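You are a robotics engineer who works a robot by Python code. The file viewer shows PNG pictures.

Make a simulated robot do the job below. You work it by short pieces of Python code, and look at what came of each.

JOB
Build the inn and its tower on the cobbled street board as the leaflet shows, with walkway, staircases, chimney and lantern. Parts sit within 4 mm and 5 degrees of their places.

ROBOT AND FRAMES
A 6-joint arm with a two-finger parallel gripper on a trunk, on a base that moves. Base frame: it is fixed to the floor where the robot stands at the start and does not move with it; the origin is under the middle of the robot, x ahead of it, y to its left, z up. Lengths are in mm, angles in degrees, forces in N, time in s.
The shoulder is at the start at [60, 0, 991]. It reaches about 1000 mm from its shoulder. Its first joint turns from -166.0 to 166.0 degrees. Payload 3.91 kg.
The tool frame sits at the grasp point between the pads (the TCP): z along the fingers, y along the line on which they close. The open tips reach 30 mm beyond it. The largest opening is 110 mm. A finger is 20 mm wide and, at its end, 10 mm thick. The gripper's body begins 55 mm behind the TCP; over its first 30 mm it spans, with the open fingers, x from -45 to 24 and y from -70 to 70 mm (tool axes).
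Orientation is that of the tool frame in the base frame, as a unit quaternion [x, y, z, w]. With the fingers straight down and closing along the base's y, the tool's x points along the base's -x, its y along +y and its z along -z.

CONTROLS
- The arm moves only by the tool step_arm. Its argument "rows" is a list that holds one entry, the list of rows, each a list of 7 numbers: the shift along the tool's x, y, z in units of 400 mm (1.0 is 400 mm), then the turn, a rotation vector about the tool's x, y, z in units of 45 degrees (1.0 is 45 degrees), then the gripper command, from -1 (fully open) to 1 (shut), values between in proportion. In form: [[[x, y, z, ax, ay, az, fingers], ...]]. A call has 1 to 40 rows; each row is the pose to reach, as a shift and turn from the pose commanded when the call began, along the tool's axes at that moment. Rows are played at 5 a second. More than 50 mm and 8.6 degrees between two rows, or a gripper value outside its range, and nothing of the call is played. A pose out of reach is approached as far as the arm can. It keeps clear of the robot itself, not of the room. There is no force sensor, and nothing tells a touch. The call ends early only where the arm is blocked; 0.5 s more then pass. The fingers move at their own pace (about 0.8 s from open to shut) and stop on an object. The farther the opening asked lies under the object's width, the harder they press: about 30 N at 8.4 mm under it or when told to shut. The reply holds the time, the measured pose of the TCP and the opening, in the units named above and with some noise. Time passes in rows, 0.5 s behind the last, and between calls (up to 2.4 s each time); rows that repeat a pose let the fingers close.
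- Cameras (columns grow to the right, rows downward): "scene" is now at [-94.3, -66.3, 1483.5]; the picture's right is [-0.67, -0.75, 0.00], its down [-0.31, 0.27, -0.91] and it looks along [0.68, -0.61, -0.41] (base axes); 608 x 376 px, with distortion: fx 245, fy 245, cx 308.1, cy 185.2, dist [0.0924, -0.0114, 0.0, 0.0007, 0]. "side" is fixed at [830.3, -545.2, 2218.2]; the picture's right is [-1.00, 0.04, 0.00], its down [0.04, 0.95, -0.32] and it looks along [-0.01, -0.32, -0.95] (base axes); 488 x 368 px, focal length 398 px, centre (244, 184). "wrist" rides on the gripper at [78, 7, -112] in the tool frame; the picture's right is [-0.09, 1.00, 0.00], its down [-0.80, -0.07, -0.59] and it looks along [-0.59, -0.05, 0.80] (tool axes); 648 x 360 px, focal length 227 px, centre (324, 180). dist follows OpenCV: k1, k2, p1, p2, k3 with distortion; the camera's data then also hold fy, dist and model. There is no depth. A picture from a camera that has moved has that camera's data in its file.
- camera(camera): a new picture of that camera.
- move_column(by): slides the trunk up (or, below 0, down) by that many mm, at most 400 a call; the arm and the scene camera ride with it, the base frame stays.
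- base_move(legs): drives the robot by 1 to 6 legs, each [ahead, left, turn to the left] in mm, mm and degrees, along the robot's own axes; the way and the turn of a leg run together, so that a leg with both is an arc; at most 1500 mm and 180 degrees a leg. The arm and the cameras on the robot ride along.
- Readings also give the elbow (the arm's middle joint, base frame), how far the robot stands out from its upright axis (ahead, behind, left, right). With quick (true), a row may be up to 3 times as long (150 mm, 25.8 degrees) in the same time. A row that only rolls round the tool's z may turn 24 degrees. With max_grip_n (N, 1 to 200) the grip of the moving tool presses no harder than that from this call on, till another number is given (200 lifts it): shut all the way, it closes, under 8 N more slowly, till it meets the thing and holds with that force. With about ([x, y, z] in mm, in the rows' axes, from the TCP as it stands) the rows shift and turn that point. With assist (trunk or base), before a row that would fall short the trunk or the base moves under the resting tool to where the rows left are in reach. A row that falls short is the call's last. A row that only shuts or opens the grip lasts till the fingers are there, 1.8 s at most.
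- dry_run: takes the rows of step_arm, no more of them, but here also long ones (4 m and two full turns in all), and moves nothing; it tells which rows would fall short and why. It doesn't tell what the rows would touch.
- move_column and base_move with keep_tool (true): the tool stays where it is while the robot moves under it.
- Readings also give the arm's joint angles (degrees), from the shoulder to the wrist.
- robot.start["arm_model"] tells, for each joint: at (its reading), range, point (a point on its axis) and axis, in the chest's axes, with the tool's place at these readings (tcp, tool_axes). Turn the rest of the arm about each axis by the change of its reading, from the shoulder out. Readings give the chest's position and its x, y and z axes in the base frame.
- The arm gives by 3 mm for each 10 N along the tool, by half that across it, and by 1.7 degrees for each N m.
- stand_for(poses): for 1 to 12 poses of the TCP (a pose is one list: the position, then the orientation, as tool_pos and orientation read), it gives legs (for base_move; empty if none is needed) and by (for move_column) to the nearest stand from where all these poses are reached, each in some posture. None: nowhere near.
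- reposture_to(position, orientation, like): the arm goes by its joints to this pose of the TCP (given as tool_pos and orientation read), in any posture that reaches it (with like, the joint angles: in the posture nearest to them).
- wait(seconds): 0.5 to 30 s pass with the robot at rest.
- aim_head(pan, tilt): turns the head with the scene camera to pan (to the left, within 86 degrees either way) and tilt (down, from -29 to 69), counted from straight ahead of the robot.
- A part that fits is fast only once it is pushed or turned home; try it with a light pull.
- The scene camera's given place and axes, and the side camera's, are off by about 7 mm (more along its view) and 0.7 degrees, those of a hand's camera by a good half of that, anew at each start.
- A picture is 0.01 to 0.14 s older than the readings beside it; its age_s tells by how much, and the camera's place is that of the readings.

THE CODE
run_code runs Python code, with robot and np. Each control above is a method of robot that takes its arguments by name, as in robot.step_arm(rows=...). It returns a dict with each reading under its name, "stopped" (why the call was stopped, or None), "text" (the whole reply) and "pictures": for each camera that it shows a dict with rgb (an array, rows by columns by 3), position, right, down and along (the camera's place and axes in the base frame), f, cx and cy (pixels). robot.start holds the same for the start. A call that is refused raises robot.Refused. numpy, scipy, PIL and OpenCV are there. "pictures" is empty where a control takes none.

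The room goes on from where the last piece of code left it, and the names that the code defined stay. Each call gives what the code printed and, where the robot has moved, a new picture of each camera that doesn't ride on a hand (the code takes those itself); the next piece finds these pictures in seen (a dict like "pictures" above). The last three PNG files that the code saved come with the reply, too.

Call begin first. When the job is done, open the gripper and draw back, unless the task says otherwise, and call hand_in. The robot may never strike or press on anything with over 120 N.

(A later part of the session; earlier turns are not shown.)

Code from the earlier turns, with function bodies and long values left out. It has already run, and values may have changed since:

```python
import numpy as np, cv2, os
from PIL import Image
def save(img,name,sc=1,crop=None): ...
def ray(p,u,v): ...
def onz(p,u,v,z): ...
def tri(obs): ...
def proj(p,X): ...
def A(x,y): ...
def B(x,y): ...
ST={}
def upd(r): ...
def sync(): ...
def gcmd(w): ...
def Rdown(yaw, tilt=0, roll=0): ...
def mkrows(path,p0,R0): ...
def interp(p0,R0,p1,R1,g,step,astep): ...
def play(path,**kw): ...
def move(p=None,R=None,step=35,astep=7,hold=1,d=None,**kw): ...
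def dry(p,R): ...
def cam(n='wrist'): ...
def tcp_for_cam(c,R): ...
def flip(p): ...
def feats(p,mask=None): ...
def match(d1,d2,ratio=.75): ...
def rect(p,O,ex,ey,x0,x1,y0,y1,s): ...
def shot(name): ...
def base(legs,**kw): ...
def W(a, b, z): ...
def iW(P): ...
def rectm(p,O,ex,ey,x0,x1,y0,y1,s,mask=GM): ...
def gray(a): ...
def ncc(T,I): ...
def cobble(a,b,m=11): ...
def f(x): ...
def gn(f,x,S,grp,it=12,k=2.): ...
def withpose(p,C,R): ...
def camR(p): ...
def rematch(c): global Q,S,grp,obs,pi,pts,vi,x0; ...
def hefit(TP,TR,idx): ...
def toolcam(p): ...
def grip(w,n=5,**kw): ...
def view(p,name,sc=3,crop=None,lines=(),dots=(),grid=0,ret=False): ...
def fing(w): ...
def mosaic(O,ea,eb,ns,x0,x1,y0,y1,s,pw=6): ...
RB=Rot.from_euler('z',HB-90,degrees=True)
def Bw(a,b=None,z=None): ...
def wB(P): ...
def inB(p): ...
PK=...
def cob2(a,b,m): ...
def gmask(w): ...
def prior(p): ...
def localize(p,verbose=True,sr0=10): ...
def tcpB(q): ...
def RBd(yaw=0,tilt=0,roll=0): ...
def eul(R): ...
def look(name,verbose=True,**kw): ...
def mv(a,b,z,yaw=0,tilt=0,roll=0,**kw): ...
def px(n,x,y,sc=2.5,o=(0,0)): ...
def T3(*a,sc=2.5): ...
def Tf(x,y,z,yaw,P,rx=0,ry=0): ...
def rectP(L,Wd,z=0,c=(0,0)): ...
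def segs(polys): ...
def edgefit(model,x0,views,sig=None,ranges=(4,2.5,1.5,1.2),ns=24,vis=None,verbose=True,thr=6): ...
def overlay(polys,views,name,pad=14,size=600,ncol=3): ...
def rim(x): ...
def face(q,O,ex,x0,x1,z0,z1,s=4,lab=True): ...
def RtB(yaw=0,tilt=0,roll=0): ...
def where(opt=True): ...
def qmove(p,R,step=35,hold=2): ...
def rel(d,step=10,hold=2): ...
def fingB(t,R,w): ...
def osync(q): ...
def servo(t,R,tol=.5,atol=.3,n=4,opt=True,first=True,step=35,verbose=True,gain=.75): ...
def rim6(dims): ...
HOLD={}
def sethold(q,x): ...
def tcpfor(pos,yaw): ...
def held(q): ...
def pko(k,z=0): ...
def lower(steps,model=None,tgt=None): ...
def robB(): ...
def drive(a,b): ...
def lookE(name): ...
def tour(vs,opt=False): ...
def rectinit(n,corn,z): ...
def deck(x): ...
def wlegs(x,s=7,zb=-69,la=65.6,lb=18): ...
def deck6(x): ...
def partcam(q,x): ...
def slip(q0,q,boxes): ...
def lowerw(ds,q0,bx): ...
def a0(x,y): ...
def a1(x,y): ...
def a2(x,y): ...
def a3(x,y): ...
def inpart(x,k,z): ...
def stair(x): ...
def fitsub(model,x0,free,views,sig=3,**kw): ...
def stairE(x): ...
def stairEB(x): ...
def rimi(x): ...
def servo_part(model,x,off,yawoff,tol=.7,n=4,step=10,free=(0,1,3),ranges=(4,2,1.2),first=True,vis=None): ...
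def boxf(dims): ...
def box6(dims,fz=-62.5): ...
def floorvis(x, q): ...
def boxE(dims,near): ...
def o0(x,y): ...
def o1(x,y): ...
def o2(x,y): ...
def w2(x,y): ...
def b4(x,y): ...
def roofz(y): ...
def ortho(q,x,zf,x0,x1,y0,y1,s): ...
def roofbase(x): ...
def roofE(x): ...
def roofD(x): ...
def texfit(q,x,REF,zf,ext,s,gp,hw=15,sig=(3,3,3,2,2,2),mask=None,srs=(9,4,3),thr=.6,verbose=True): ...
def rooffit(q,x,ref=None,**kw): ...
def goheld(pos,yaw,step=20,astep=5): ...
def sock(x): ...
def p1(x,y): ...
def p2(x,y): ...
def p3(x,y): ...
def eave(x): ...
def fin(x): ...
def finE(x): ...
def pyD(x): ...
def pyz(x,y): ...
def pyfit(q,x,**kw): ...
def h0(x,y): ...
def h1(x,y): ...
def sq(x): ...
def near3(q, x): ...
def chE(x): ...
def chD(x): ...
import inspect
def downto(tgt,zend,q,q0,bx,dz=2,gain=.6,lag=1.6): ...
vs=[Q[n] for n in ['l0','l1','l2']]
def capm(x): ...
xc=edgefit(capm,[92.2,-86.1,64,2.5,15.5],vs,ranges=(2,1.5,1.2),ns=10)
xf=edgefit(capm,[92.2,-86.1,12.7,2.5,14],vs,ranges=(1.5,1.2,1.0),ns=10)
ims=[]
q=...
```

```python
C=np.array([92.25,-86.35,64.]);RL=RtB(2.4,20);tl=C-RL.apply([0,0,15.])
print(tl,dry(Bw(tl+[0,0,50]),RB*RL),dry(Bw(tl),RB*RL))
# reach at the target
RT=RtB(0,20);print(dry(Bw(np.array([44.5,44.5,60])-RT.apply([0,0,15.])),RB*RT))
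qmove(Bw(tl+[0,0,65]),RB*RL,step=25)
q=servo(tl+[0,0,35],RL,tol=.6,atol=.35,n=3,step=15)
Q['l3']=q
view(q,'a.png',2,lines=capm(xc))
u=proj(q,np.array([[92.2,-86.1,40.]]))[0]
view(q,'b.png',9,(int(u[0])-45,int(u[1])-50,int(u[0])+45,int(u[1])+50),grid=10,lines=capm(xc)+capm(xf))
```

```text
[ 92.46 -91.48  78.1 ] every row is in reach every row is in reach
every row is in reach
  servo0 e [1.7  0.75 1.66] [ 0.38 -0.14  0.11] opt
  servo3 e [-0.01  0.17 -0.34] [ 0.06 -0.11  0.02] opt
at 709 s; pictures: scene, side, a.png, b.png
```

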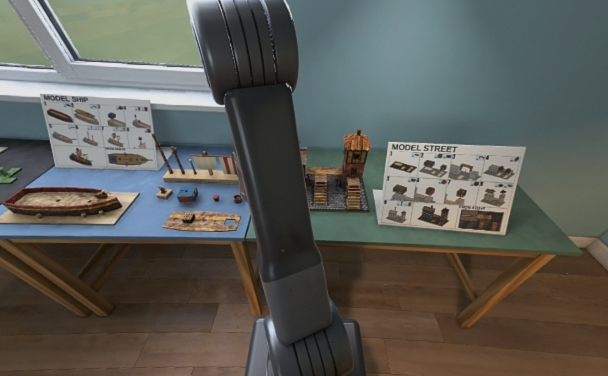

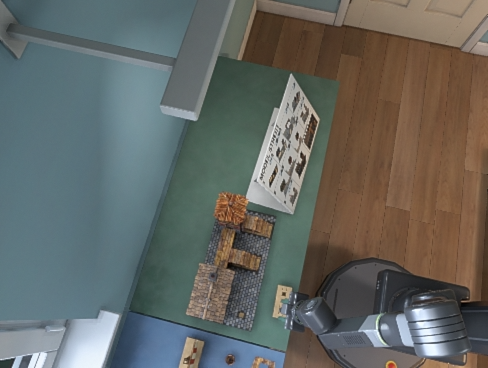

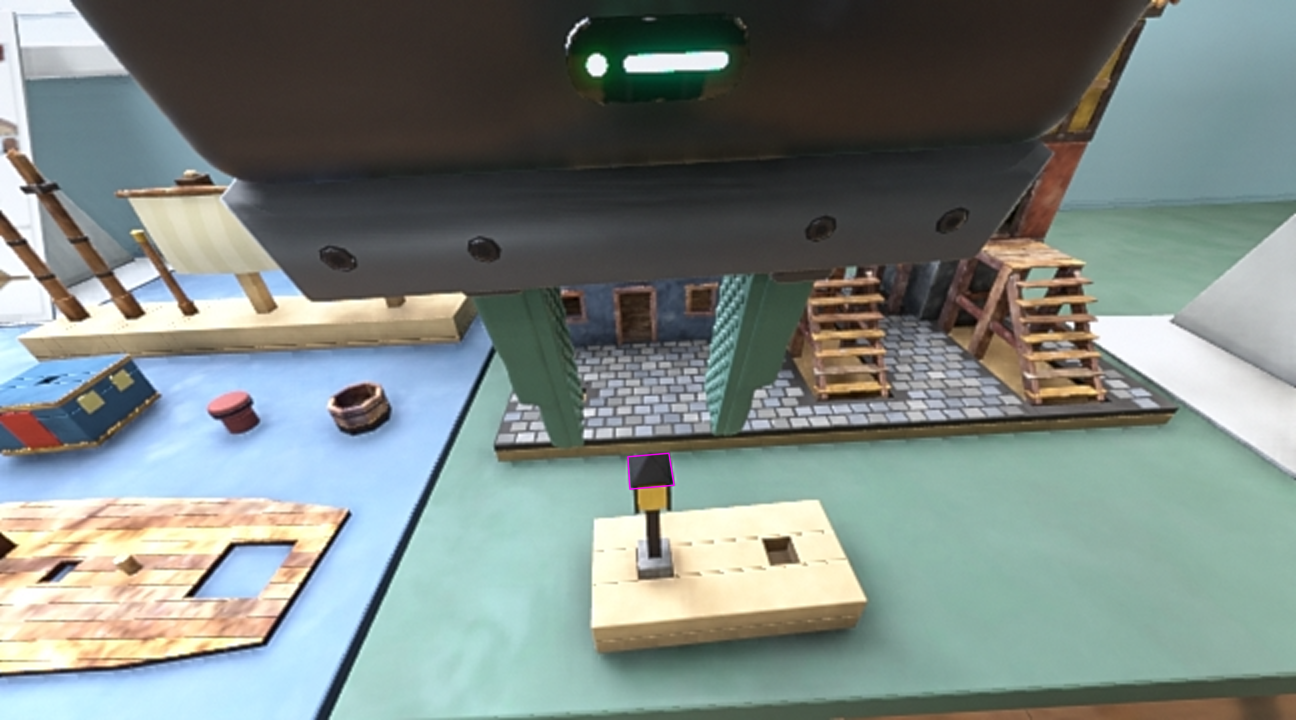

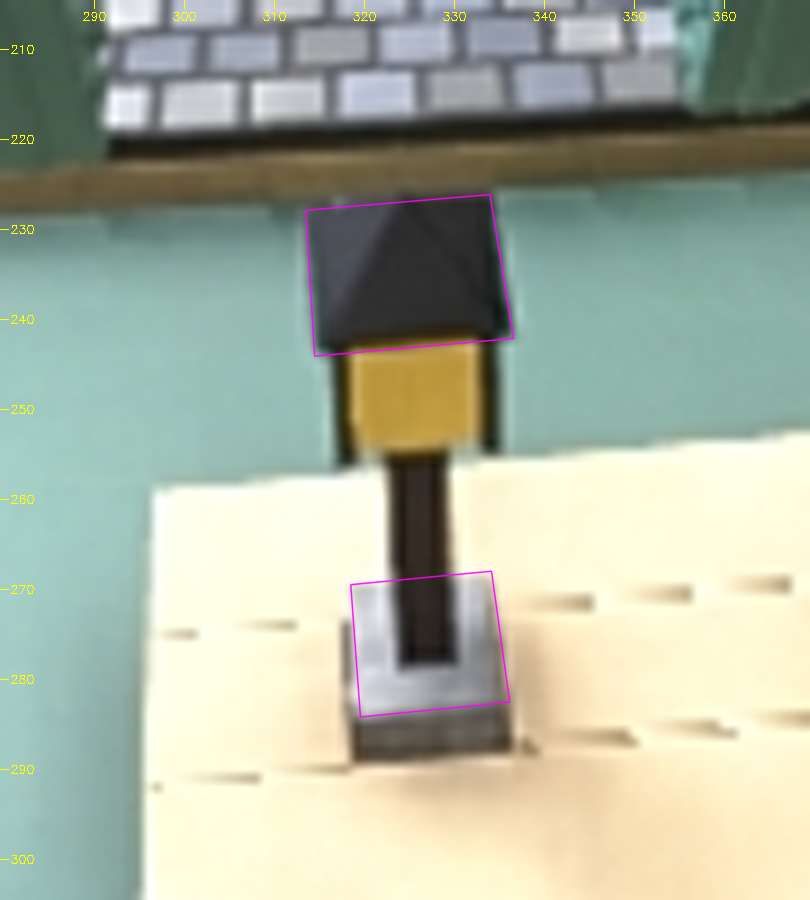

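```python
vs=[Q[n] for n in ['l0','l1','l2','l3']]
xc=edgefit(capm,xc,vs,ranges=(1.5,1.2),ns=10)
xf=edgefit(capm,xf,vs,ranges=(1.5,1.2,1.0),ns=10)
grip(32,4)
q=servo(tl,RL,tol=.4,atol=.3,n=5,step=8)
Q['l4']=q
xc2=fitsub(capm,xc,[0,1,3],[q],ns=10,ranges=(1.5,1.2))
print('cap in tool',q['Rb'].inv().apply(xc2[:3]-q['tb']))
view(q,'a.png',2,lines=capm(xc))
view(q,'b.png',9,(280,175,370,280),grid=10,lines=capm(xc)+capm(xf))
```

```text
fit [ 92.26 -86.45  64.14   2.39  15.67] n [40, 40, 40, 39] med px 0.1
fit [ 92.54 -86.78  13.75   2.2   13.83] n [35, 35, 26, 36] med px 0.18
  servo0 e [0.98 0.62 0.71] [-0.15  0.14  0.15] opt
  servo1 e [ 0.27 -0.31  0.14] [-0.23  0.02  0.13] opt
fit [ 92.09 -86.49   2.05] n [33] med px 0.12
cap in tool [ 0.39 -0.08 14.59]
at 713 s; pictures: scene, side, a.png, b.png
```

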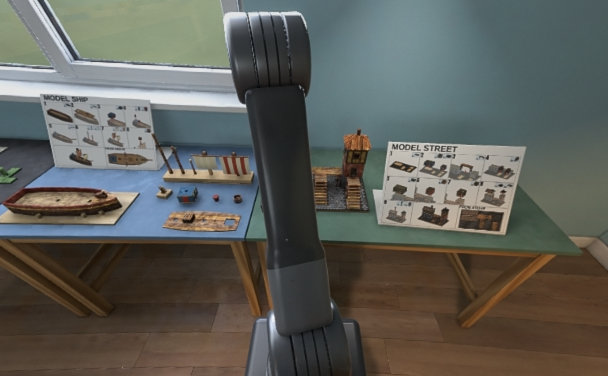

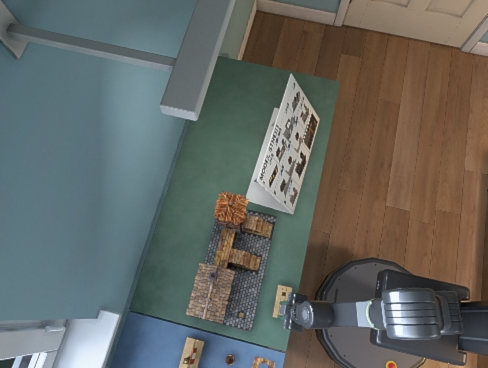

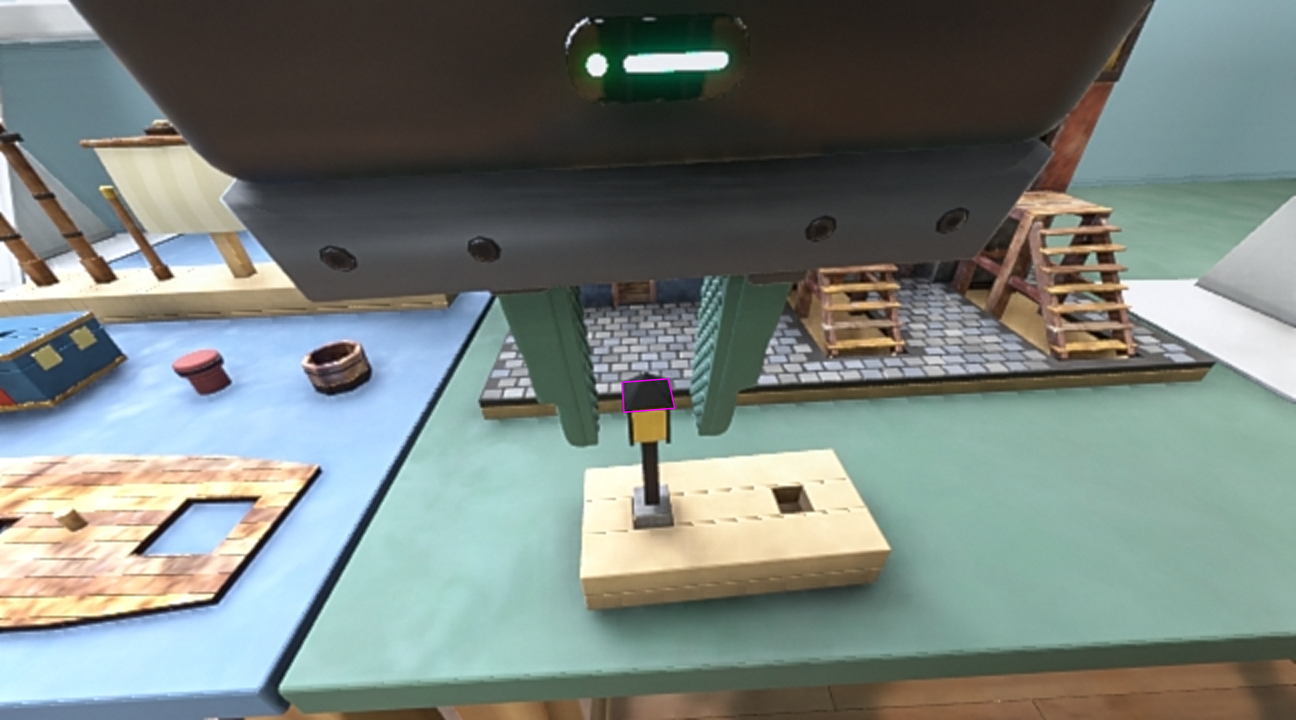

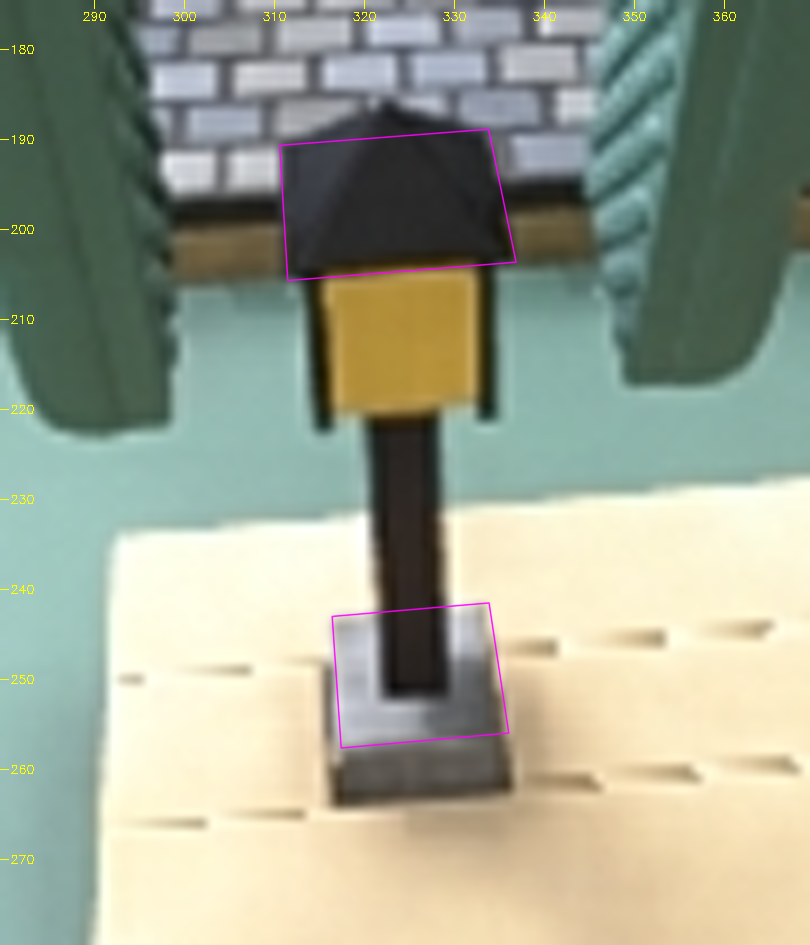

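```python
r=grip(0,8,max_grip_n=12)
q=look('l5');q5=q
view(q,'b.png',9,(280,175,370,280),grid=10,lines=capm(xc)+capm(xf))
print(wB(ST['cp']))
```

```text
loc n 161 px 0.049 shift [-0.33  0.5  -0.13 -0.1  -0.13 -0.1 ]
l5 tcp [ 92.25 -91.67  78.37] [ 2.38 20.21 -0.13] w 15.0
[ 92.19 -91.17  77.96]
at 716 s; pictures: scene, side, b.png
```

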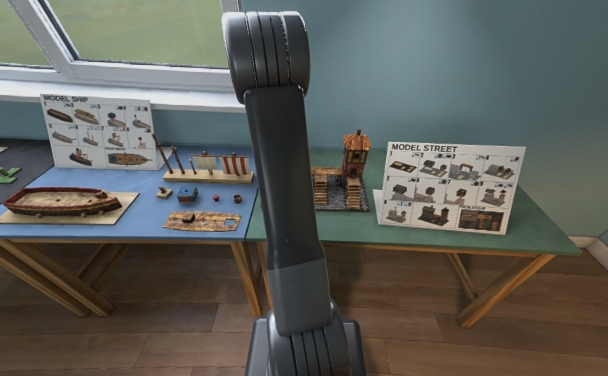

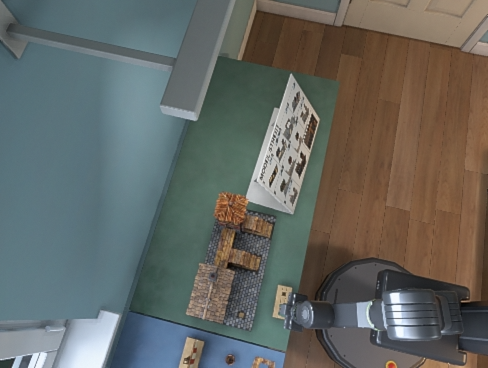

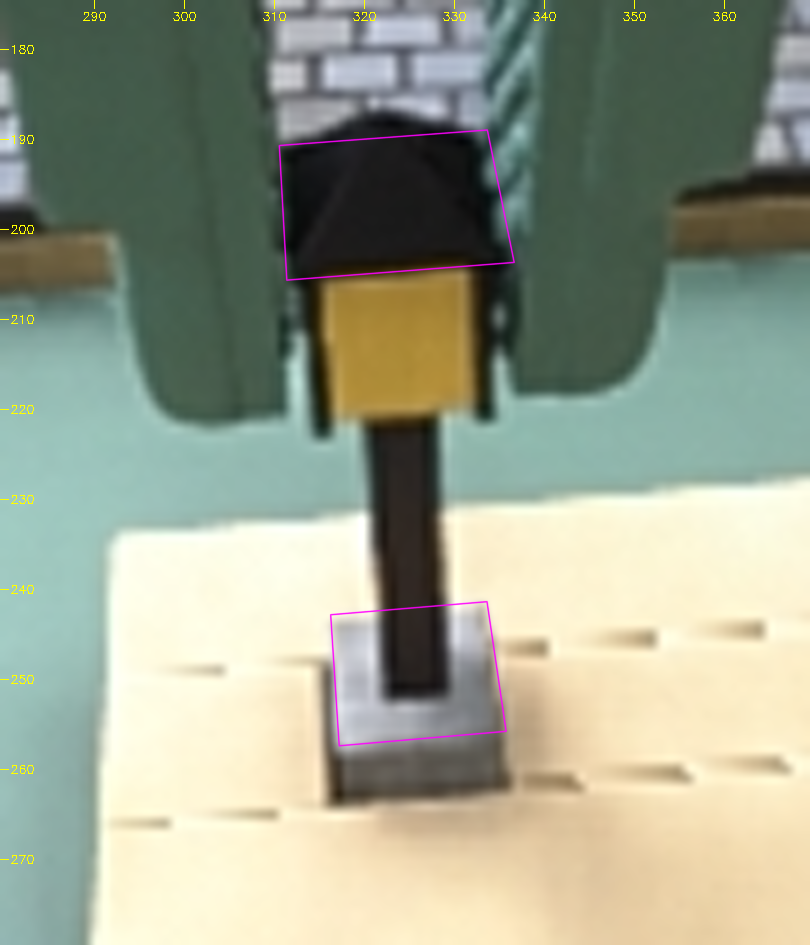

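```python
sethold(q5,[92.25,-86.4,64.0,2.4])
bx=[(324,213,9),(326,250,9)]
osync(q5)
ims=[];LQ=[]
for d in [3,4,4,5,8]:
    h=held(Q['last']) if LQ else held(q5)
    e=np.array([92.25,-86.4])-h[:2]
    q=lowerw([(e[0]*.5,e[1]*.5,d)],q5,bx);LQ.append(q)
    ims.append(view(q,'',6,(302,180,350,295),grid=10,ret=True))
Image.fromarray(np.hstack(ims)).save('a.png')
view(q,'b.png',2)
```

```text
hold [ 0.02 -0.19 15.3 ] [159.79  -0.13 -89.97]
cmd z 81.37 tcp z 81.77 held [ 91.51 -86.45  67.4    2.43  -0.05   0.1 ] slip [array([ 0.01, -0.03]), array([-0.  ,  0.04])]
cmd z 85.37 tcp z 85.49 held [ 92.86 -86.39  71.13   2.35   0.05   0.05] slip [array([-0.  , -0.02]), array([-0.03,  0.09])]
cmd z 89.37 tcp z 89.06 held [ 92.89 -86.2   74.7    2.46   0.08   0.07] slip [array([-0.01, -0.02]), array([-0.02,  0.12])]
cmd z 94.37 tcp z 95.22 held [ 92.31 -86.49  80.85   2.4   -0.04   0.12] slip [array([-0.  , -0.01]), array([0.  , 0.29])]
cmd z 102.37 tcp z 102.03 held [ 92.9  -85.97  87.66   2.41  -0.09   0.06] slip [array([-0.02, -0.03]), array([-0.02,  0.24])]
at 721 s; pictures: scene, side, a.png, b.png
```

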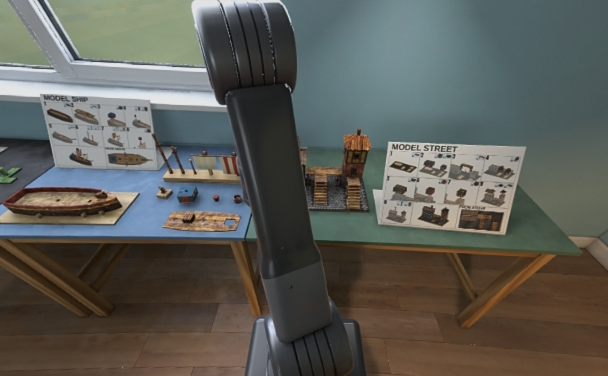

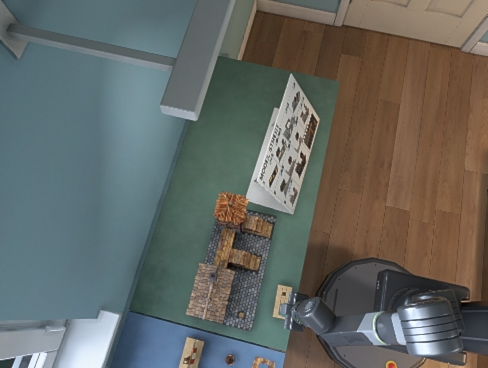

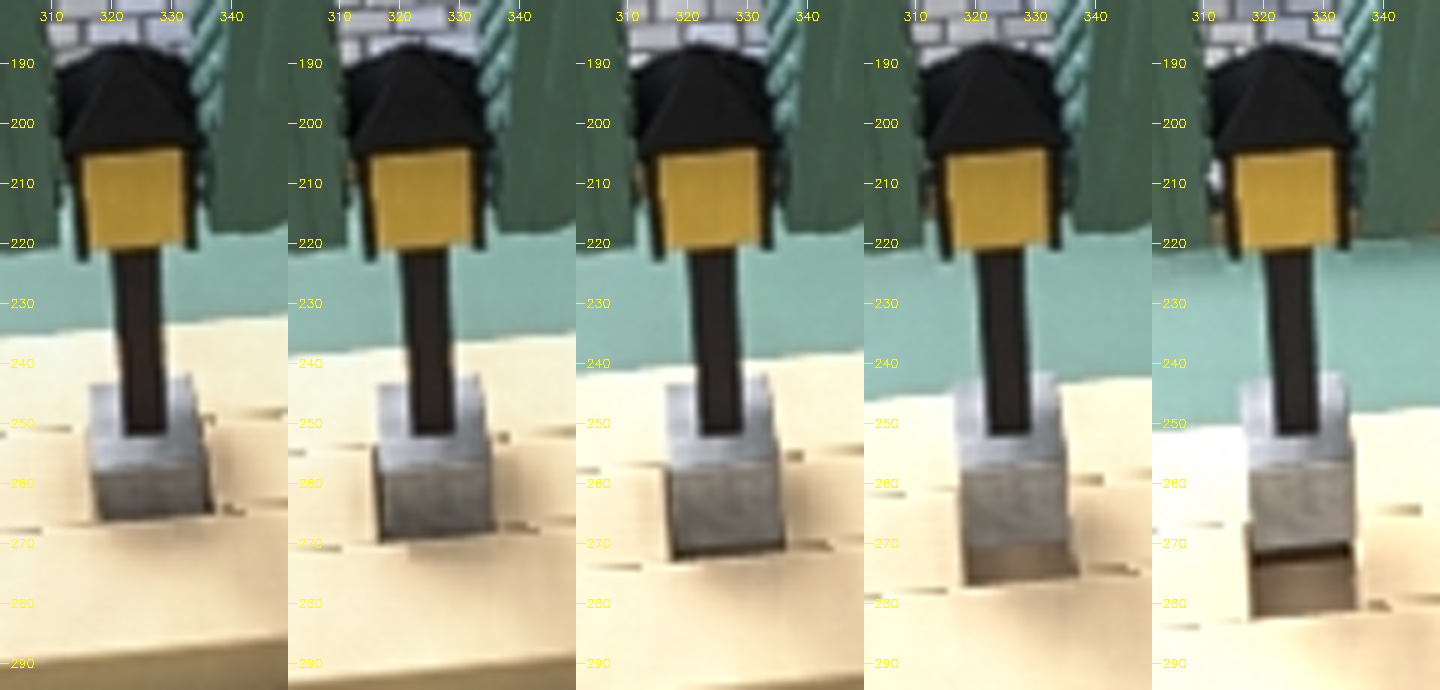

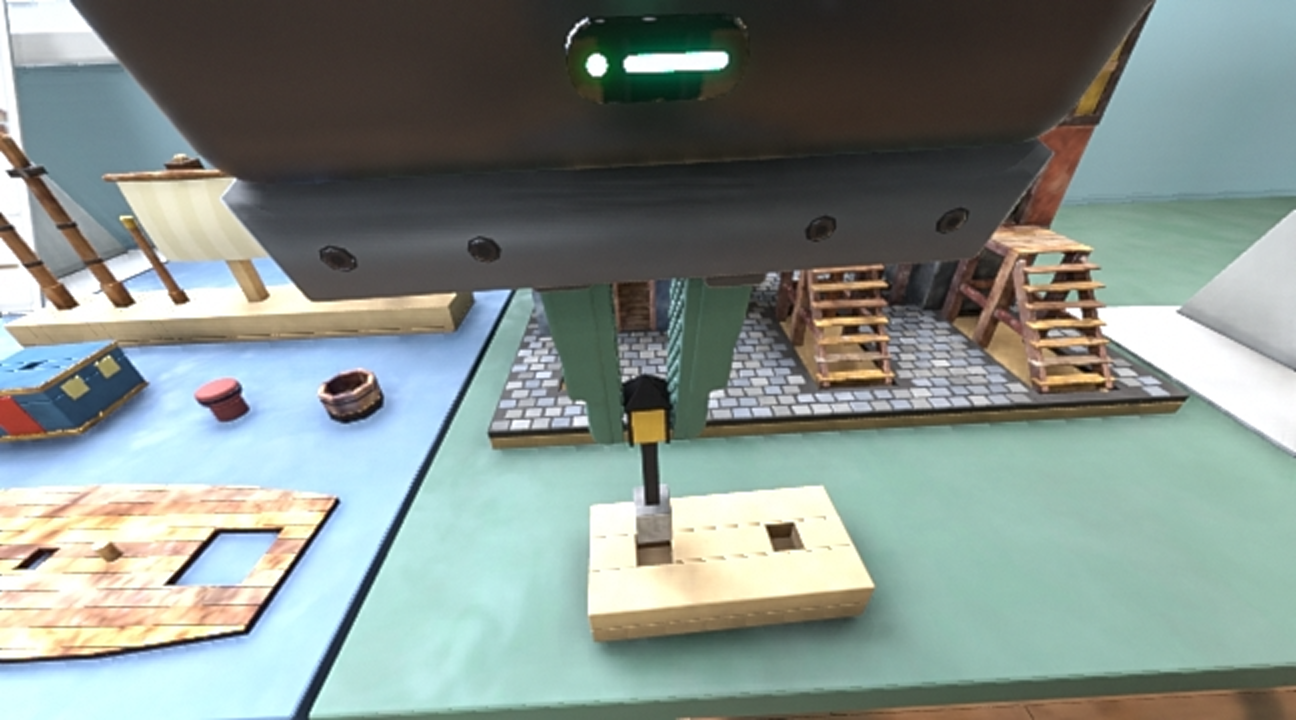

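```python
def lanD(x,H=66):
    T=lambda P:Tf(*x[:4],P,x[4],x[5])
    return [T(rectP(15.7,15.7)),T(rectP(14,14,-50)),T(np.array([[-7,-7,-50],[-7,-7,-H],[7,-7,-H],[7,-7,-50.]]))]
rel([0,0,25],step=12)
t,R=tcpfor([44.5,44.5,115],0);print(t,eul(R),dry(Bw(t),RB*R))
goheld([44.5,44.5,115],0,step=22)
t,R=tcpfor([44.5,44.5,90],0)
q=servo(t,R,tol=.7,atol=.3,n=2,step=10);Q['l6']=q
print(held(q))
hole=[Tf(44.5,44.5,0,0,rectP(15,15))]
view(q,'a.png',2)
view(q,'b.png',10,(295,185,355,300),grid=10,lines=hole+[(l,(0,255,0)) for l in lanD(held(q))])
view(q,'c.png',10,(295,185,355,300),grid=10)
```

```text
[ 44.28  39.23 129.37] [-0.02 20.21 -0.13] every row is in reach
  servo0 e [-1.23 -1.25  0.36] [ 0.07 -0.1  -0.16] opt
  servo1 e [-0.53  0.06 -0.09] [ 0.1  -0.11 -0.16] opt
[44.98 44.42 90.08  0.16 -0.1   0.11]
at 726 s; pictures: scene, side, a.png, b.png, c.png
```

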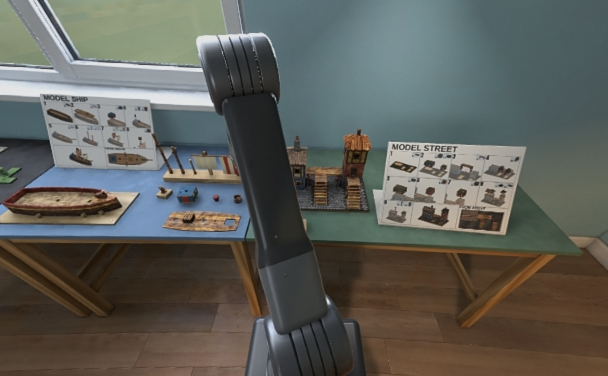

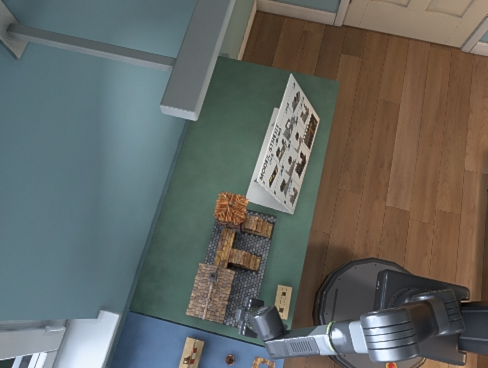

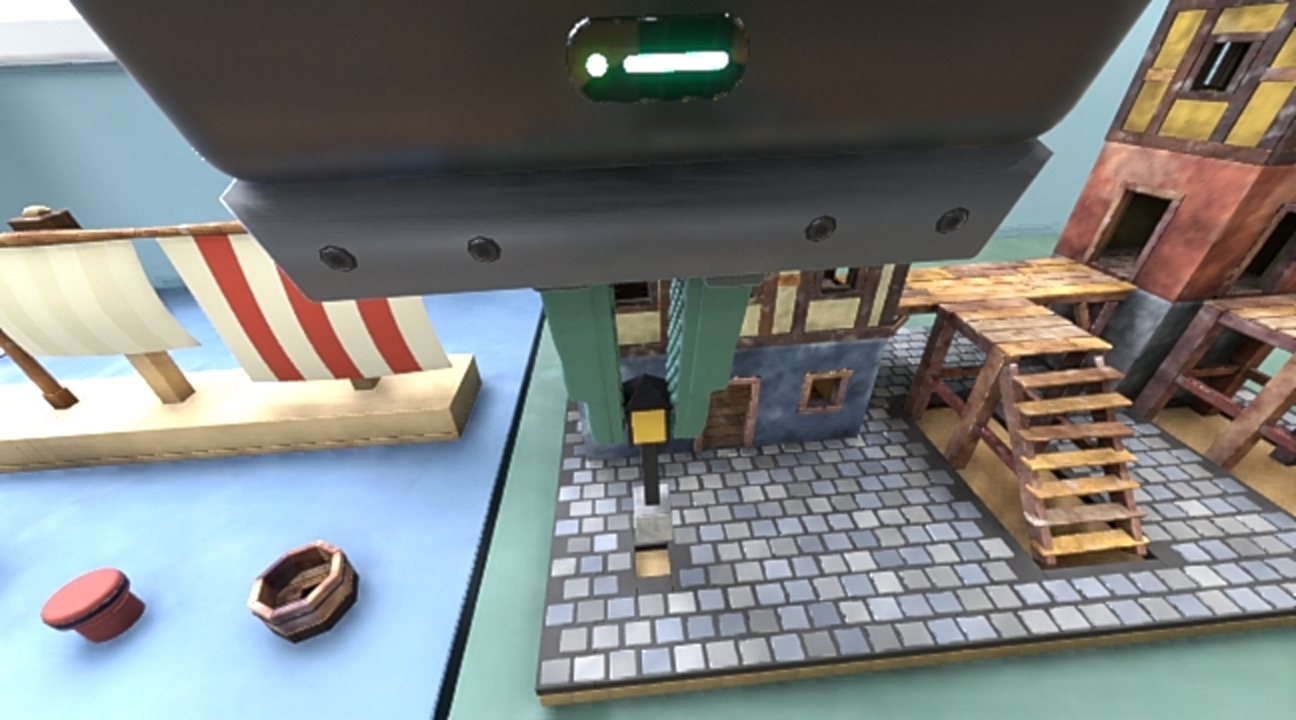

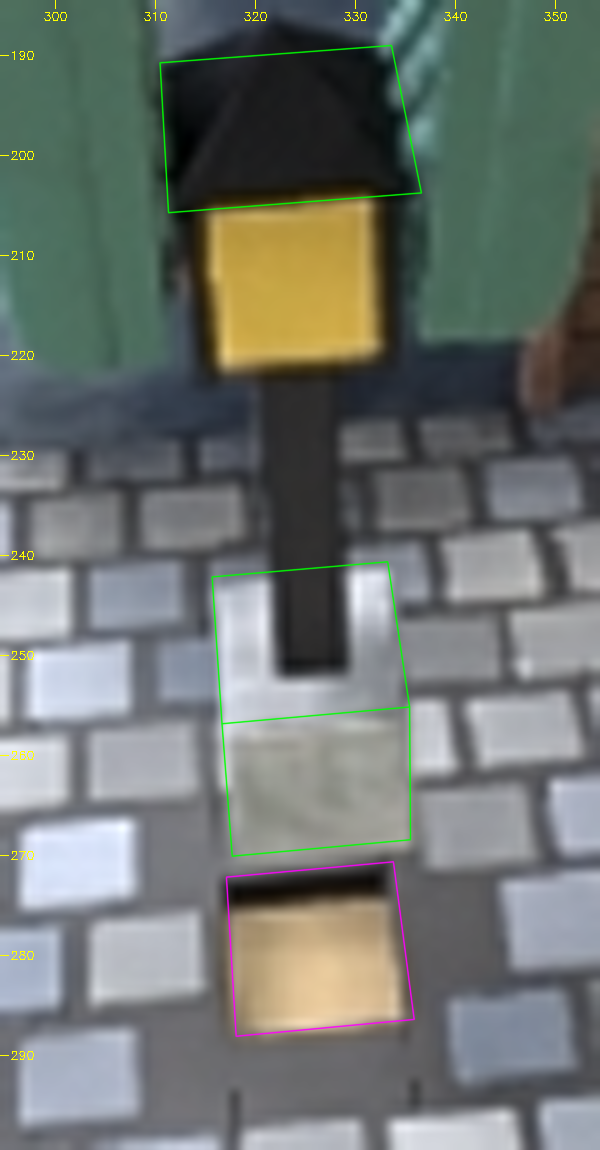

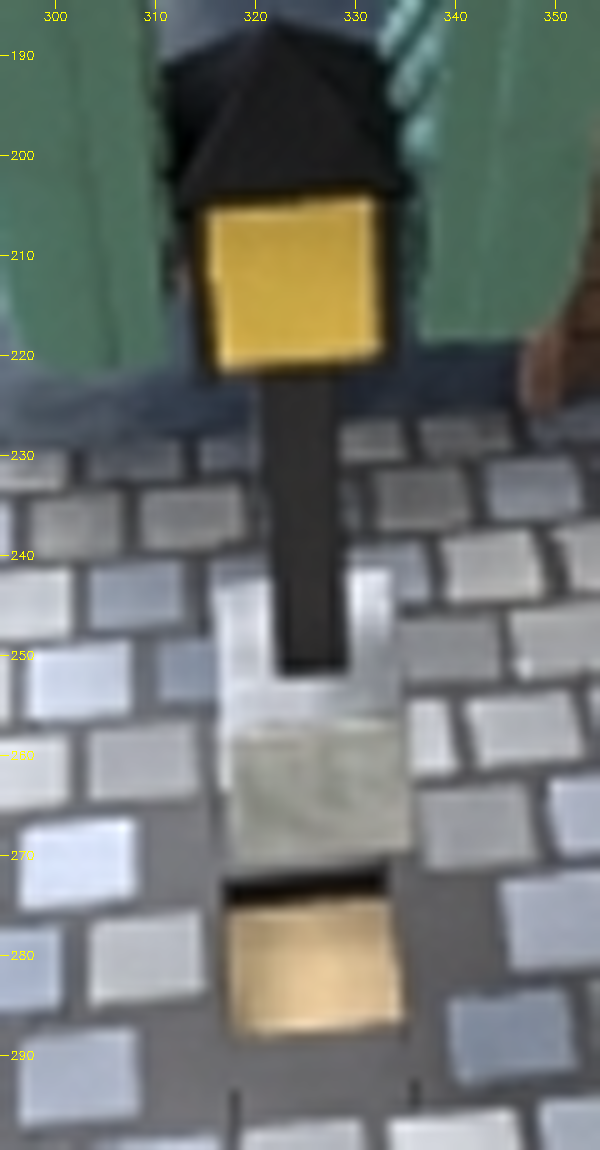

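```python
xh=fitsub(capm,[44.5,44.5,-0.3,0,15],[0,1,4],[q],ns=10,ranges=(1.5,1.2,1.0))
def footm(x):
    T=lambda P:Tf(*x[:4],P,0,0);H=x[4]
    return [T(np.array([[-7,7,-50],[-7,-7,-50],[-7,-7,-H],[7,-7,-H],[7,-7,-50],[7,7,-50.]])),T(np.array([[-7,7,-50],[-3.5,7,-50.]])),T(np.array([[3.5,7,-50],[7,7,-50.]])),T(np.array([[-7,-7,-50],[7,-7,-50.]]))]
for qq in [LQ[-2],LQ[-1],q]:
    h=held(qq);x=fitsub(footm,[*h[:4],66],[0,1,4],[qq],ns=8,ranges=(1.2,1.0),verbose=False);print(x[:2]-h[:2],x[4])
t,R=tcpfor([44.1,44.6,71],0)
q=servo(t,R,tol=.35,atol=.25,n=4,step=6);Q['l7']=q
print(held(q))
hole=capm(xh)
view(q,'b.png',14,(300,232,352,295),grid=10,lines=hole+[(l,(0,255,0)) for l in lanD(held(q))])
view(q,'c.png',14,(300,232,352,295),grid=10)
```

```text
fit [43.94 44.55 14.57] n [39] med px 0.11
[ 0.02 -0.7 ] 66.01381332189037
[-0.   -0.81] 66.57199015004356
[-0.26 -0.9 ] 66.23293923364089
  servo0 e [ 0.96  0.65 -1.26] [ 0.18 -0.12 -0.16] opt
  servo4 e [0.14 0.19 0.29] [ 0.42  0.03 -0.16] opt
[43.96 44.3  70.67  0.16 -0.42 -0.03]
at 730 s; pictures: scene, side, b.png, c.png
```

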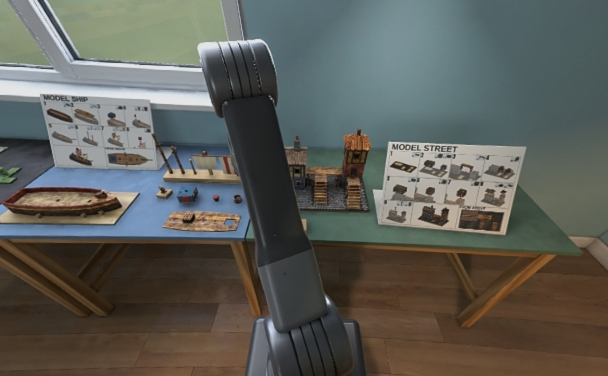

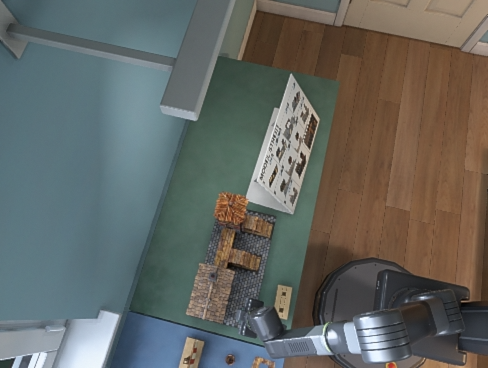

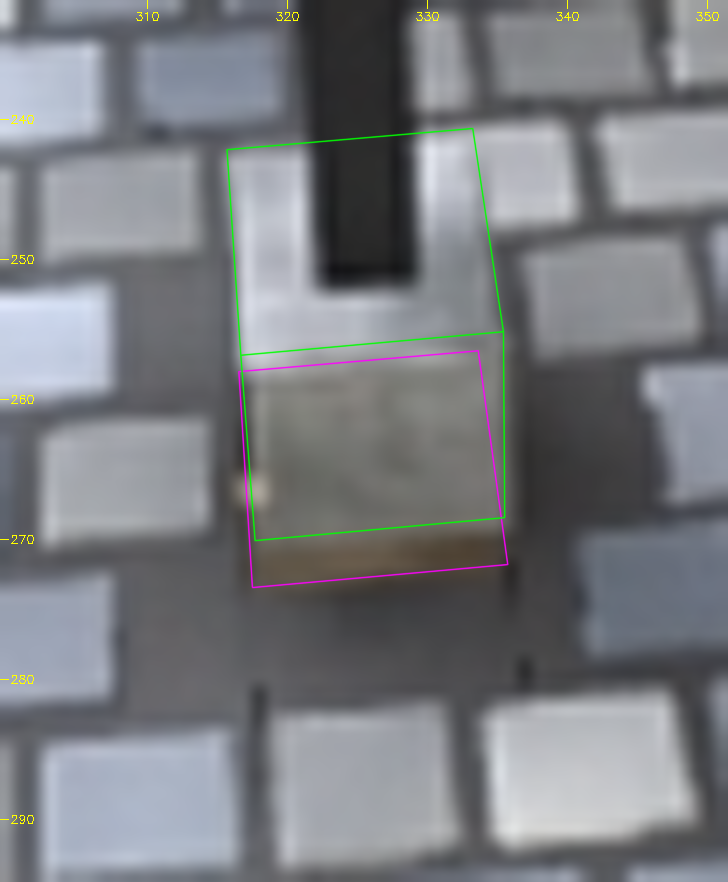

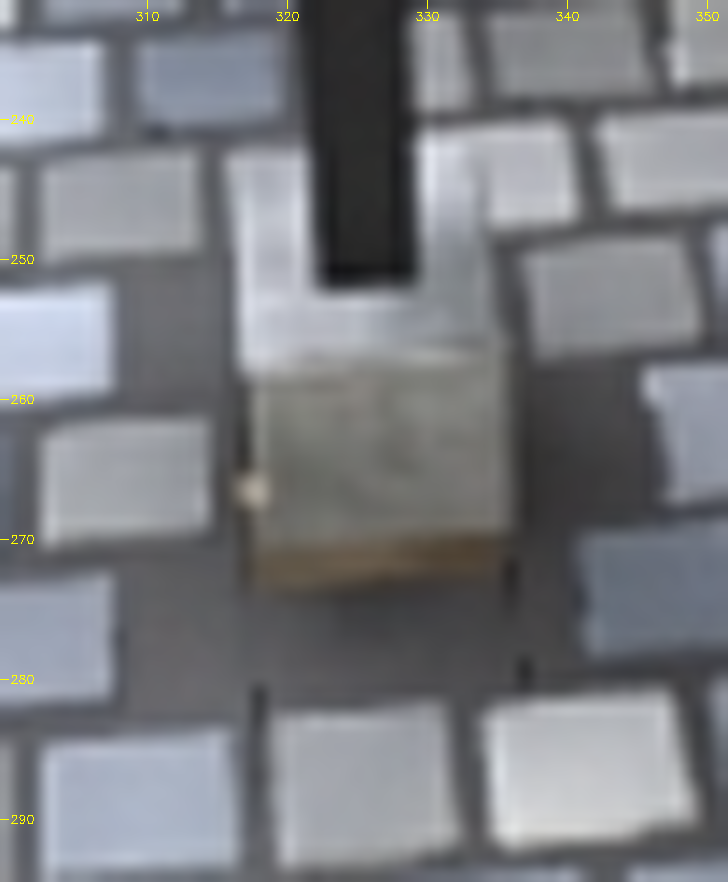

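```python
HOLD0=dict(HOLD)
HOLD['t']=HOLD0['t']+HOLD0['R'].apply([0.1,-0.6,-66.2])
def ft(x):
    T=lambda P:Tf(*x[:4],P,x[4],x[5])
    return [T(rectP(14,14,16.2)),T(np.array([[-7,-7,16.2],[-7,-7,0],[7,-7,0],[7,-7,16.2]]))]
print(held(q))
def servoft(p,tol=.3,n=6,gain=.7):
    q=where()
    for i in range(n):
        h=held(q);e=np.array(p)-h[:3];print(' foot',h)
        if np.abs(e[:2]).max()<tol and abs(e[2])<.8:break
        rel(e*gain,step=2,hold=2);q=where()
    return q
q=servoft([44.1,44.6,2.2]);print(held(q));q0=q
view(q,'b.png',14,(300,232,352,295),grid=10,lines=hole+[(l,(0,255,0)) for l in ft(held(q))])
view(q,'c.png',14,(300,232,352,295),grid=10)
```

```text
[44.1  43.21  4.47  0.16 -0.42 -0.03]
 foot [44.1  43.22  4.47  0.16 -0.42 -0.03]
 foot [44.5  45.25  3.58  0.17 -0.39 -0.04]
 foot [44.06 43.8   1.72  0.17 -0.39 -0.04]
 foot [43.42 44.85  1.92  0.16 -0.38 -0.04]
 foot [44.18 44.42  1.99  0.17 -0.39 -0.05]
[44.18 44.42  1.99  0.17 -0.39 -0.05]
at 733 s; pictures: scene, side, b.png, c.png
```

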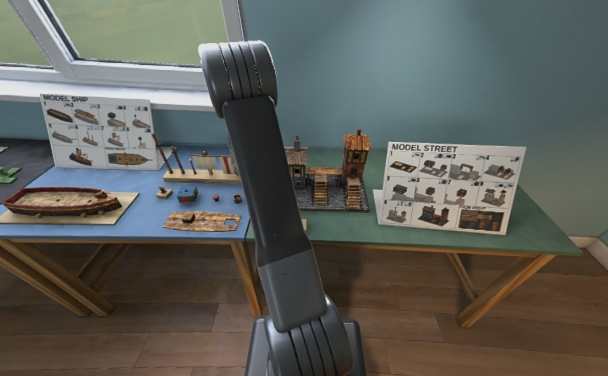

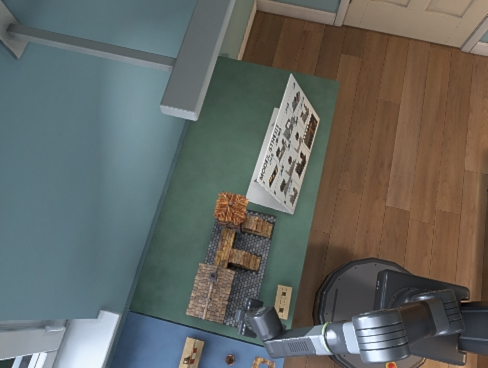

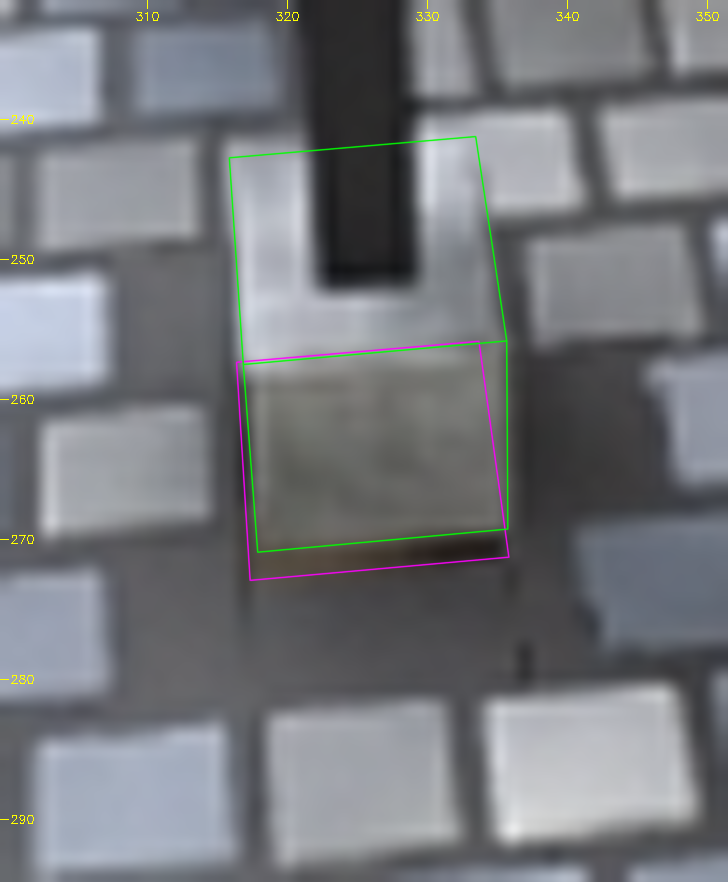

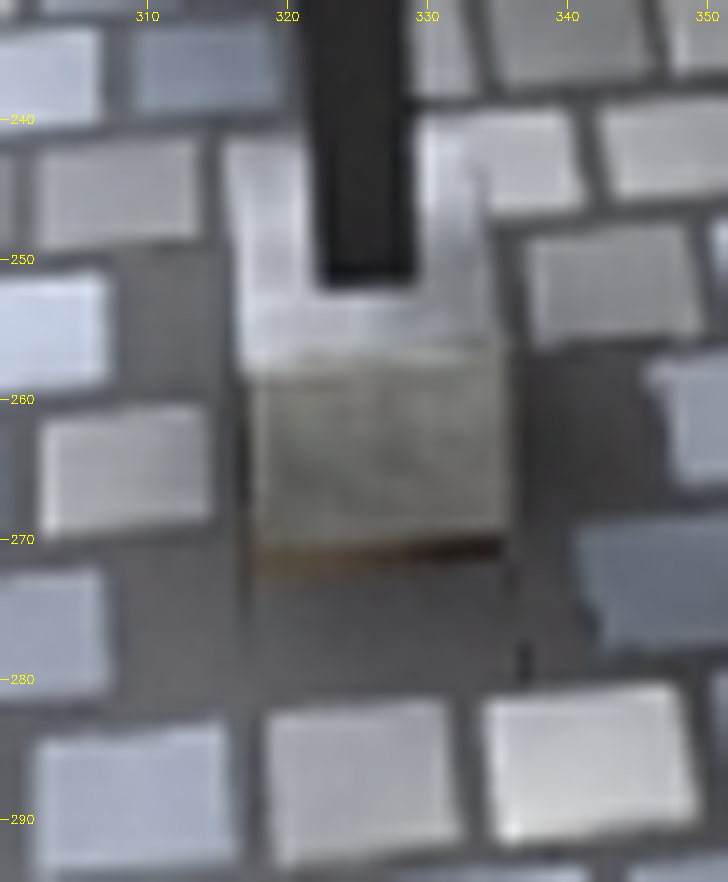

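```python
bx=[(324,213,9),(325,251,6)]
q=lowerw([(-0.15,0.1,-2.6),1.2],q0,bx)
view(q,'b.png',14,(300,232,352,295),grid=10,lines=hole+[(l,(0,255,0)) for l in ft(held(q))])
view(q,'c.png',14,(300,232,352,295),grid=10)
```

```text
cmd z 80.45 tcp z 79.89 held [44.06 44.81 -0.71  0.13 -0.39 -0.01] slip [array([ 0.01, -0.03]), array([ 0.01, -0.03])]
cmd z 79.25 tcp z 78.72 held [44.17 44.75 -1.87  0.18 -0.41 -0.01] slip [array([ 0.01, -0.07]), array([ 0.  , -0.02])]
at 734 s; pictures: scene, side, b.png, c.png
```

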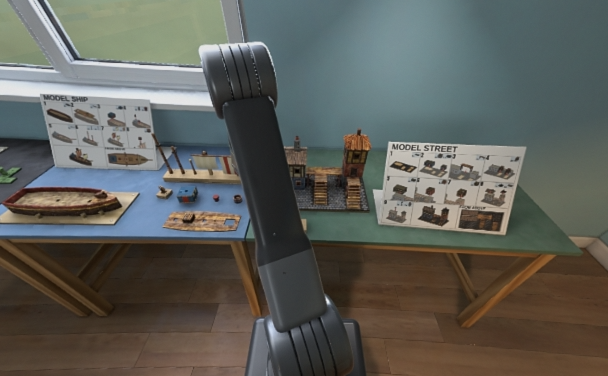

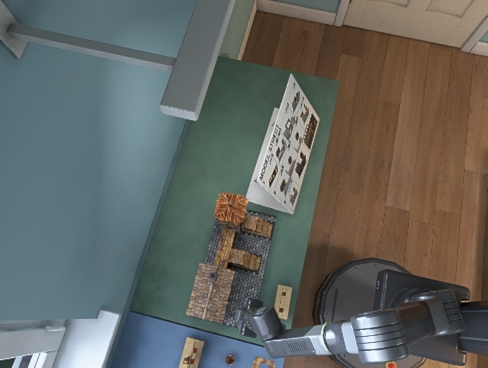

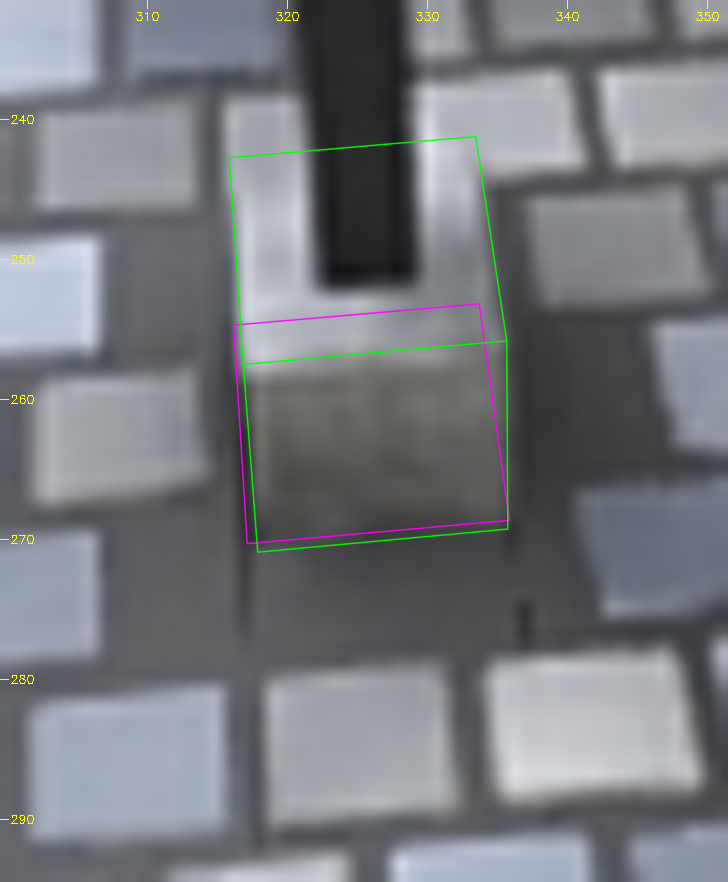

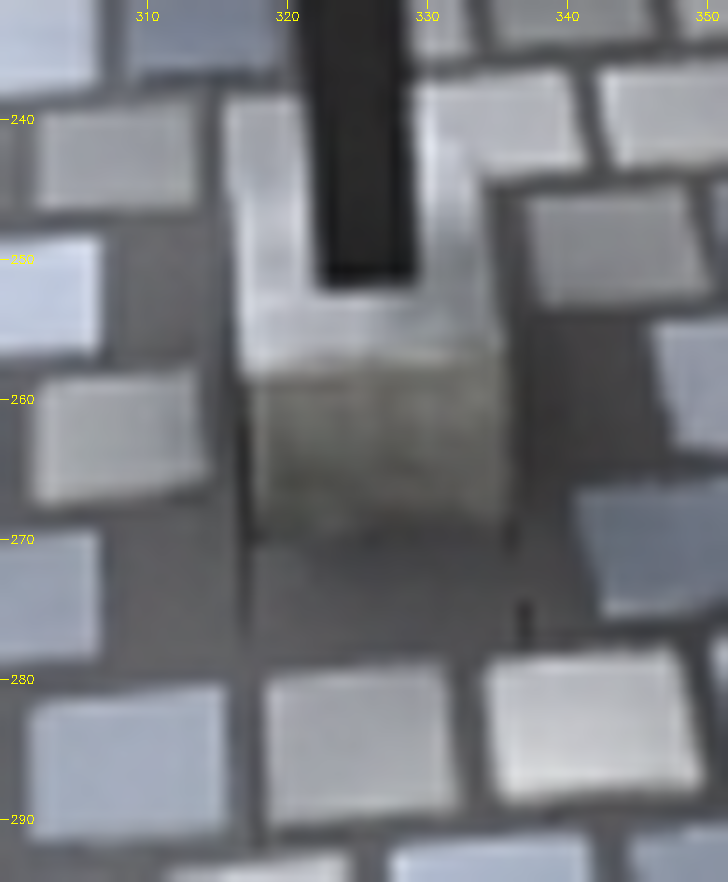

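```python
zs=[held(q)[2]]
for i in range(6):
    q=lowerw([1.2],q0,bx);zs.append(held(q)[2])
    if q['tb'][2]-wB(ST['cp'])[2]>0.9:break
view(q,'b.png',10,(295,185,355,295),grid=10,lines=hole+[(l,(0,255,0)) for l in ft(held(q))])
view(q,'c.png',10,(295,185,355,295),grid=10)
```

```text
cmd z 78.05 tcp z 77.66 held [44.21 44.46 -2.93  0.15 -0.37  0.09] slip [array([ 0.01, -0.05]), array([-0.01,  0.  ])]
cmd z 76.85 tcp z 77.60 held [44.13 44.44 -2.99  0.16 -0.3  -0.1 ] slip [array([ 0.02, -0.06]), array([ 0.01, -0.02])]
cmd z 75.65 tcp z 77.55 held [44.11 44.45 -3.03  0.2  -0.2   0.04] slip [array([ 0.02, -0.06]), array([-0.  , -0.02])]
at 735 s; pictures: scene, side, b.png, c.png
```

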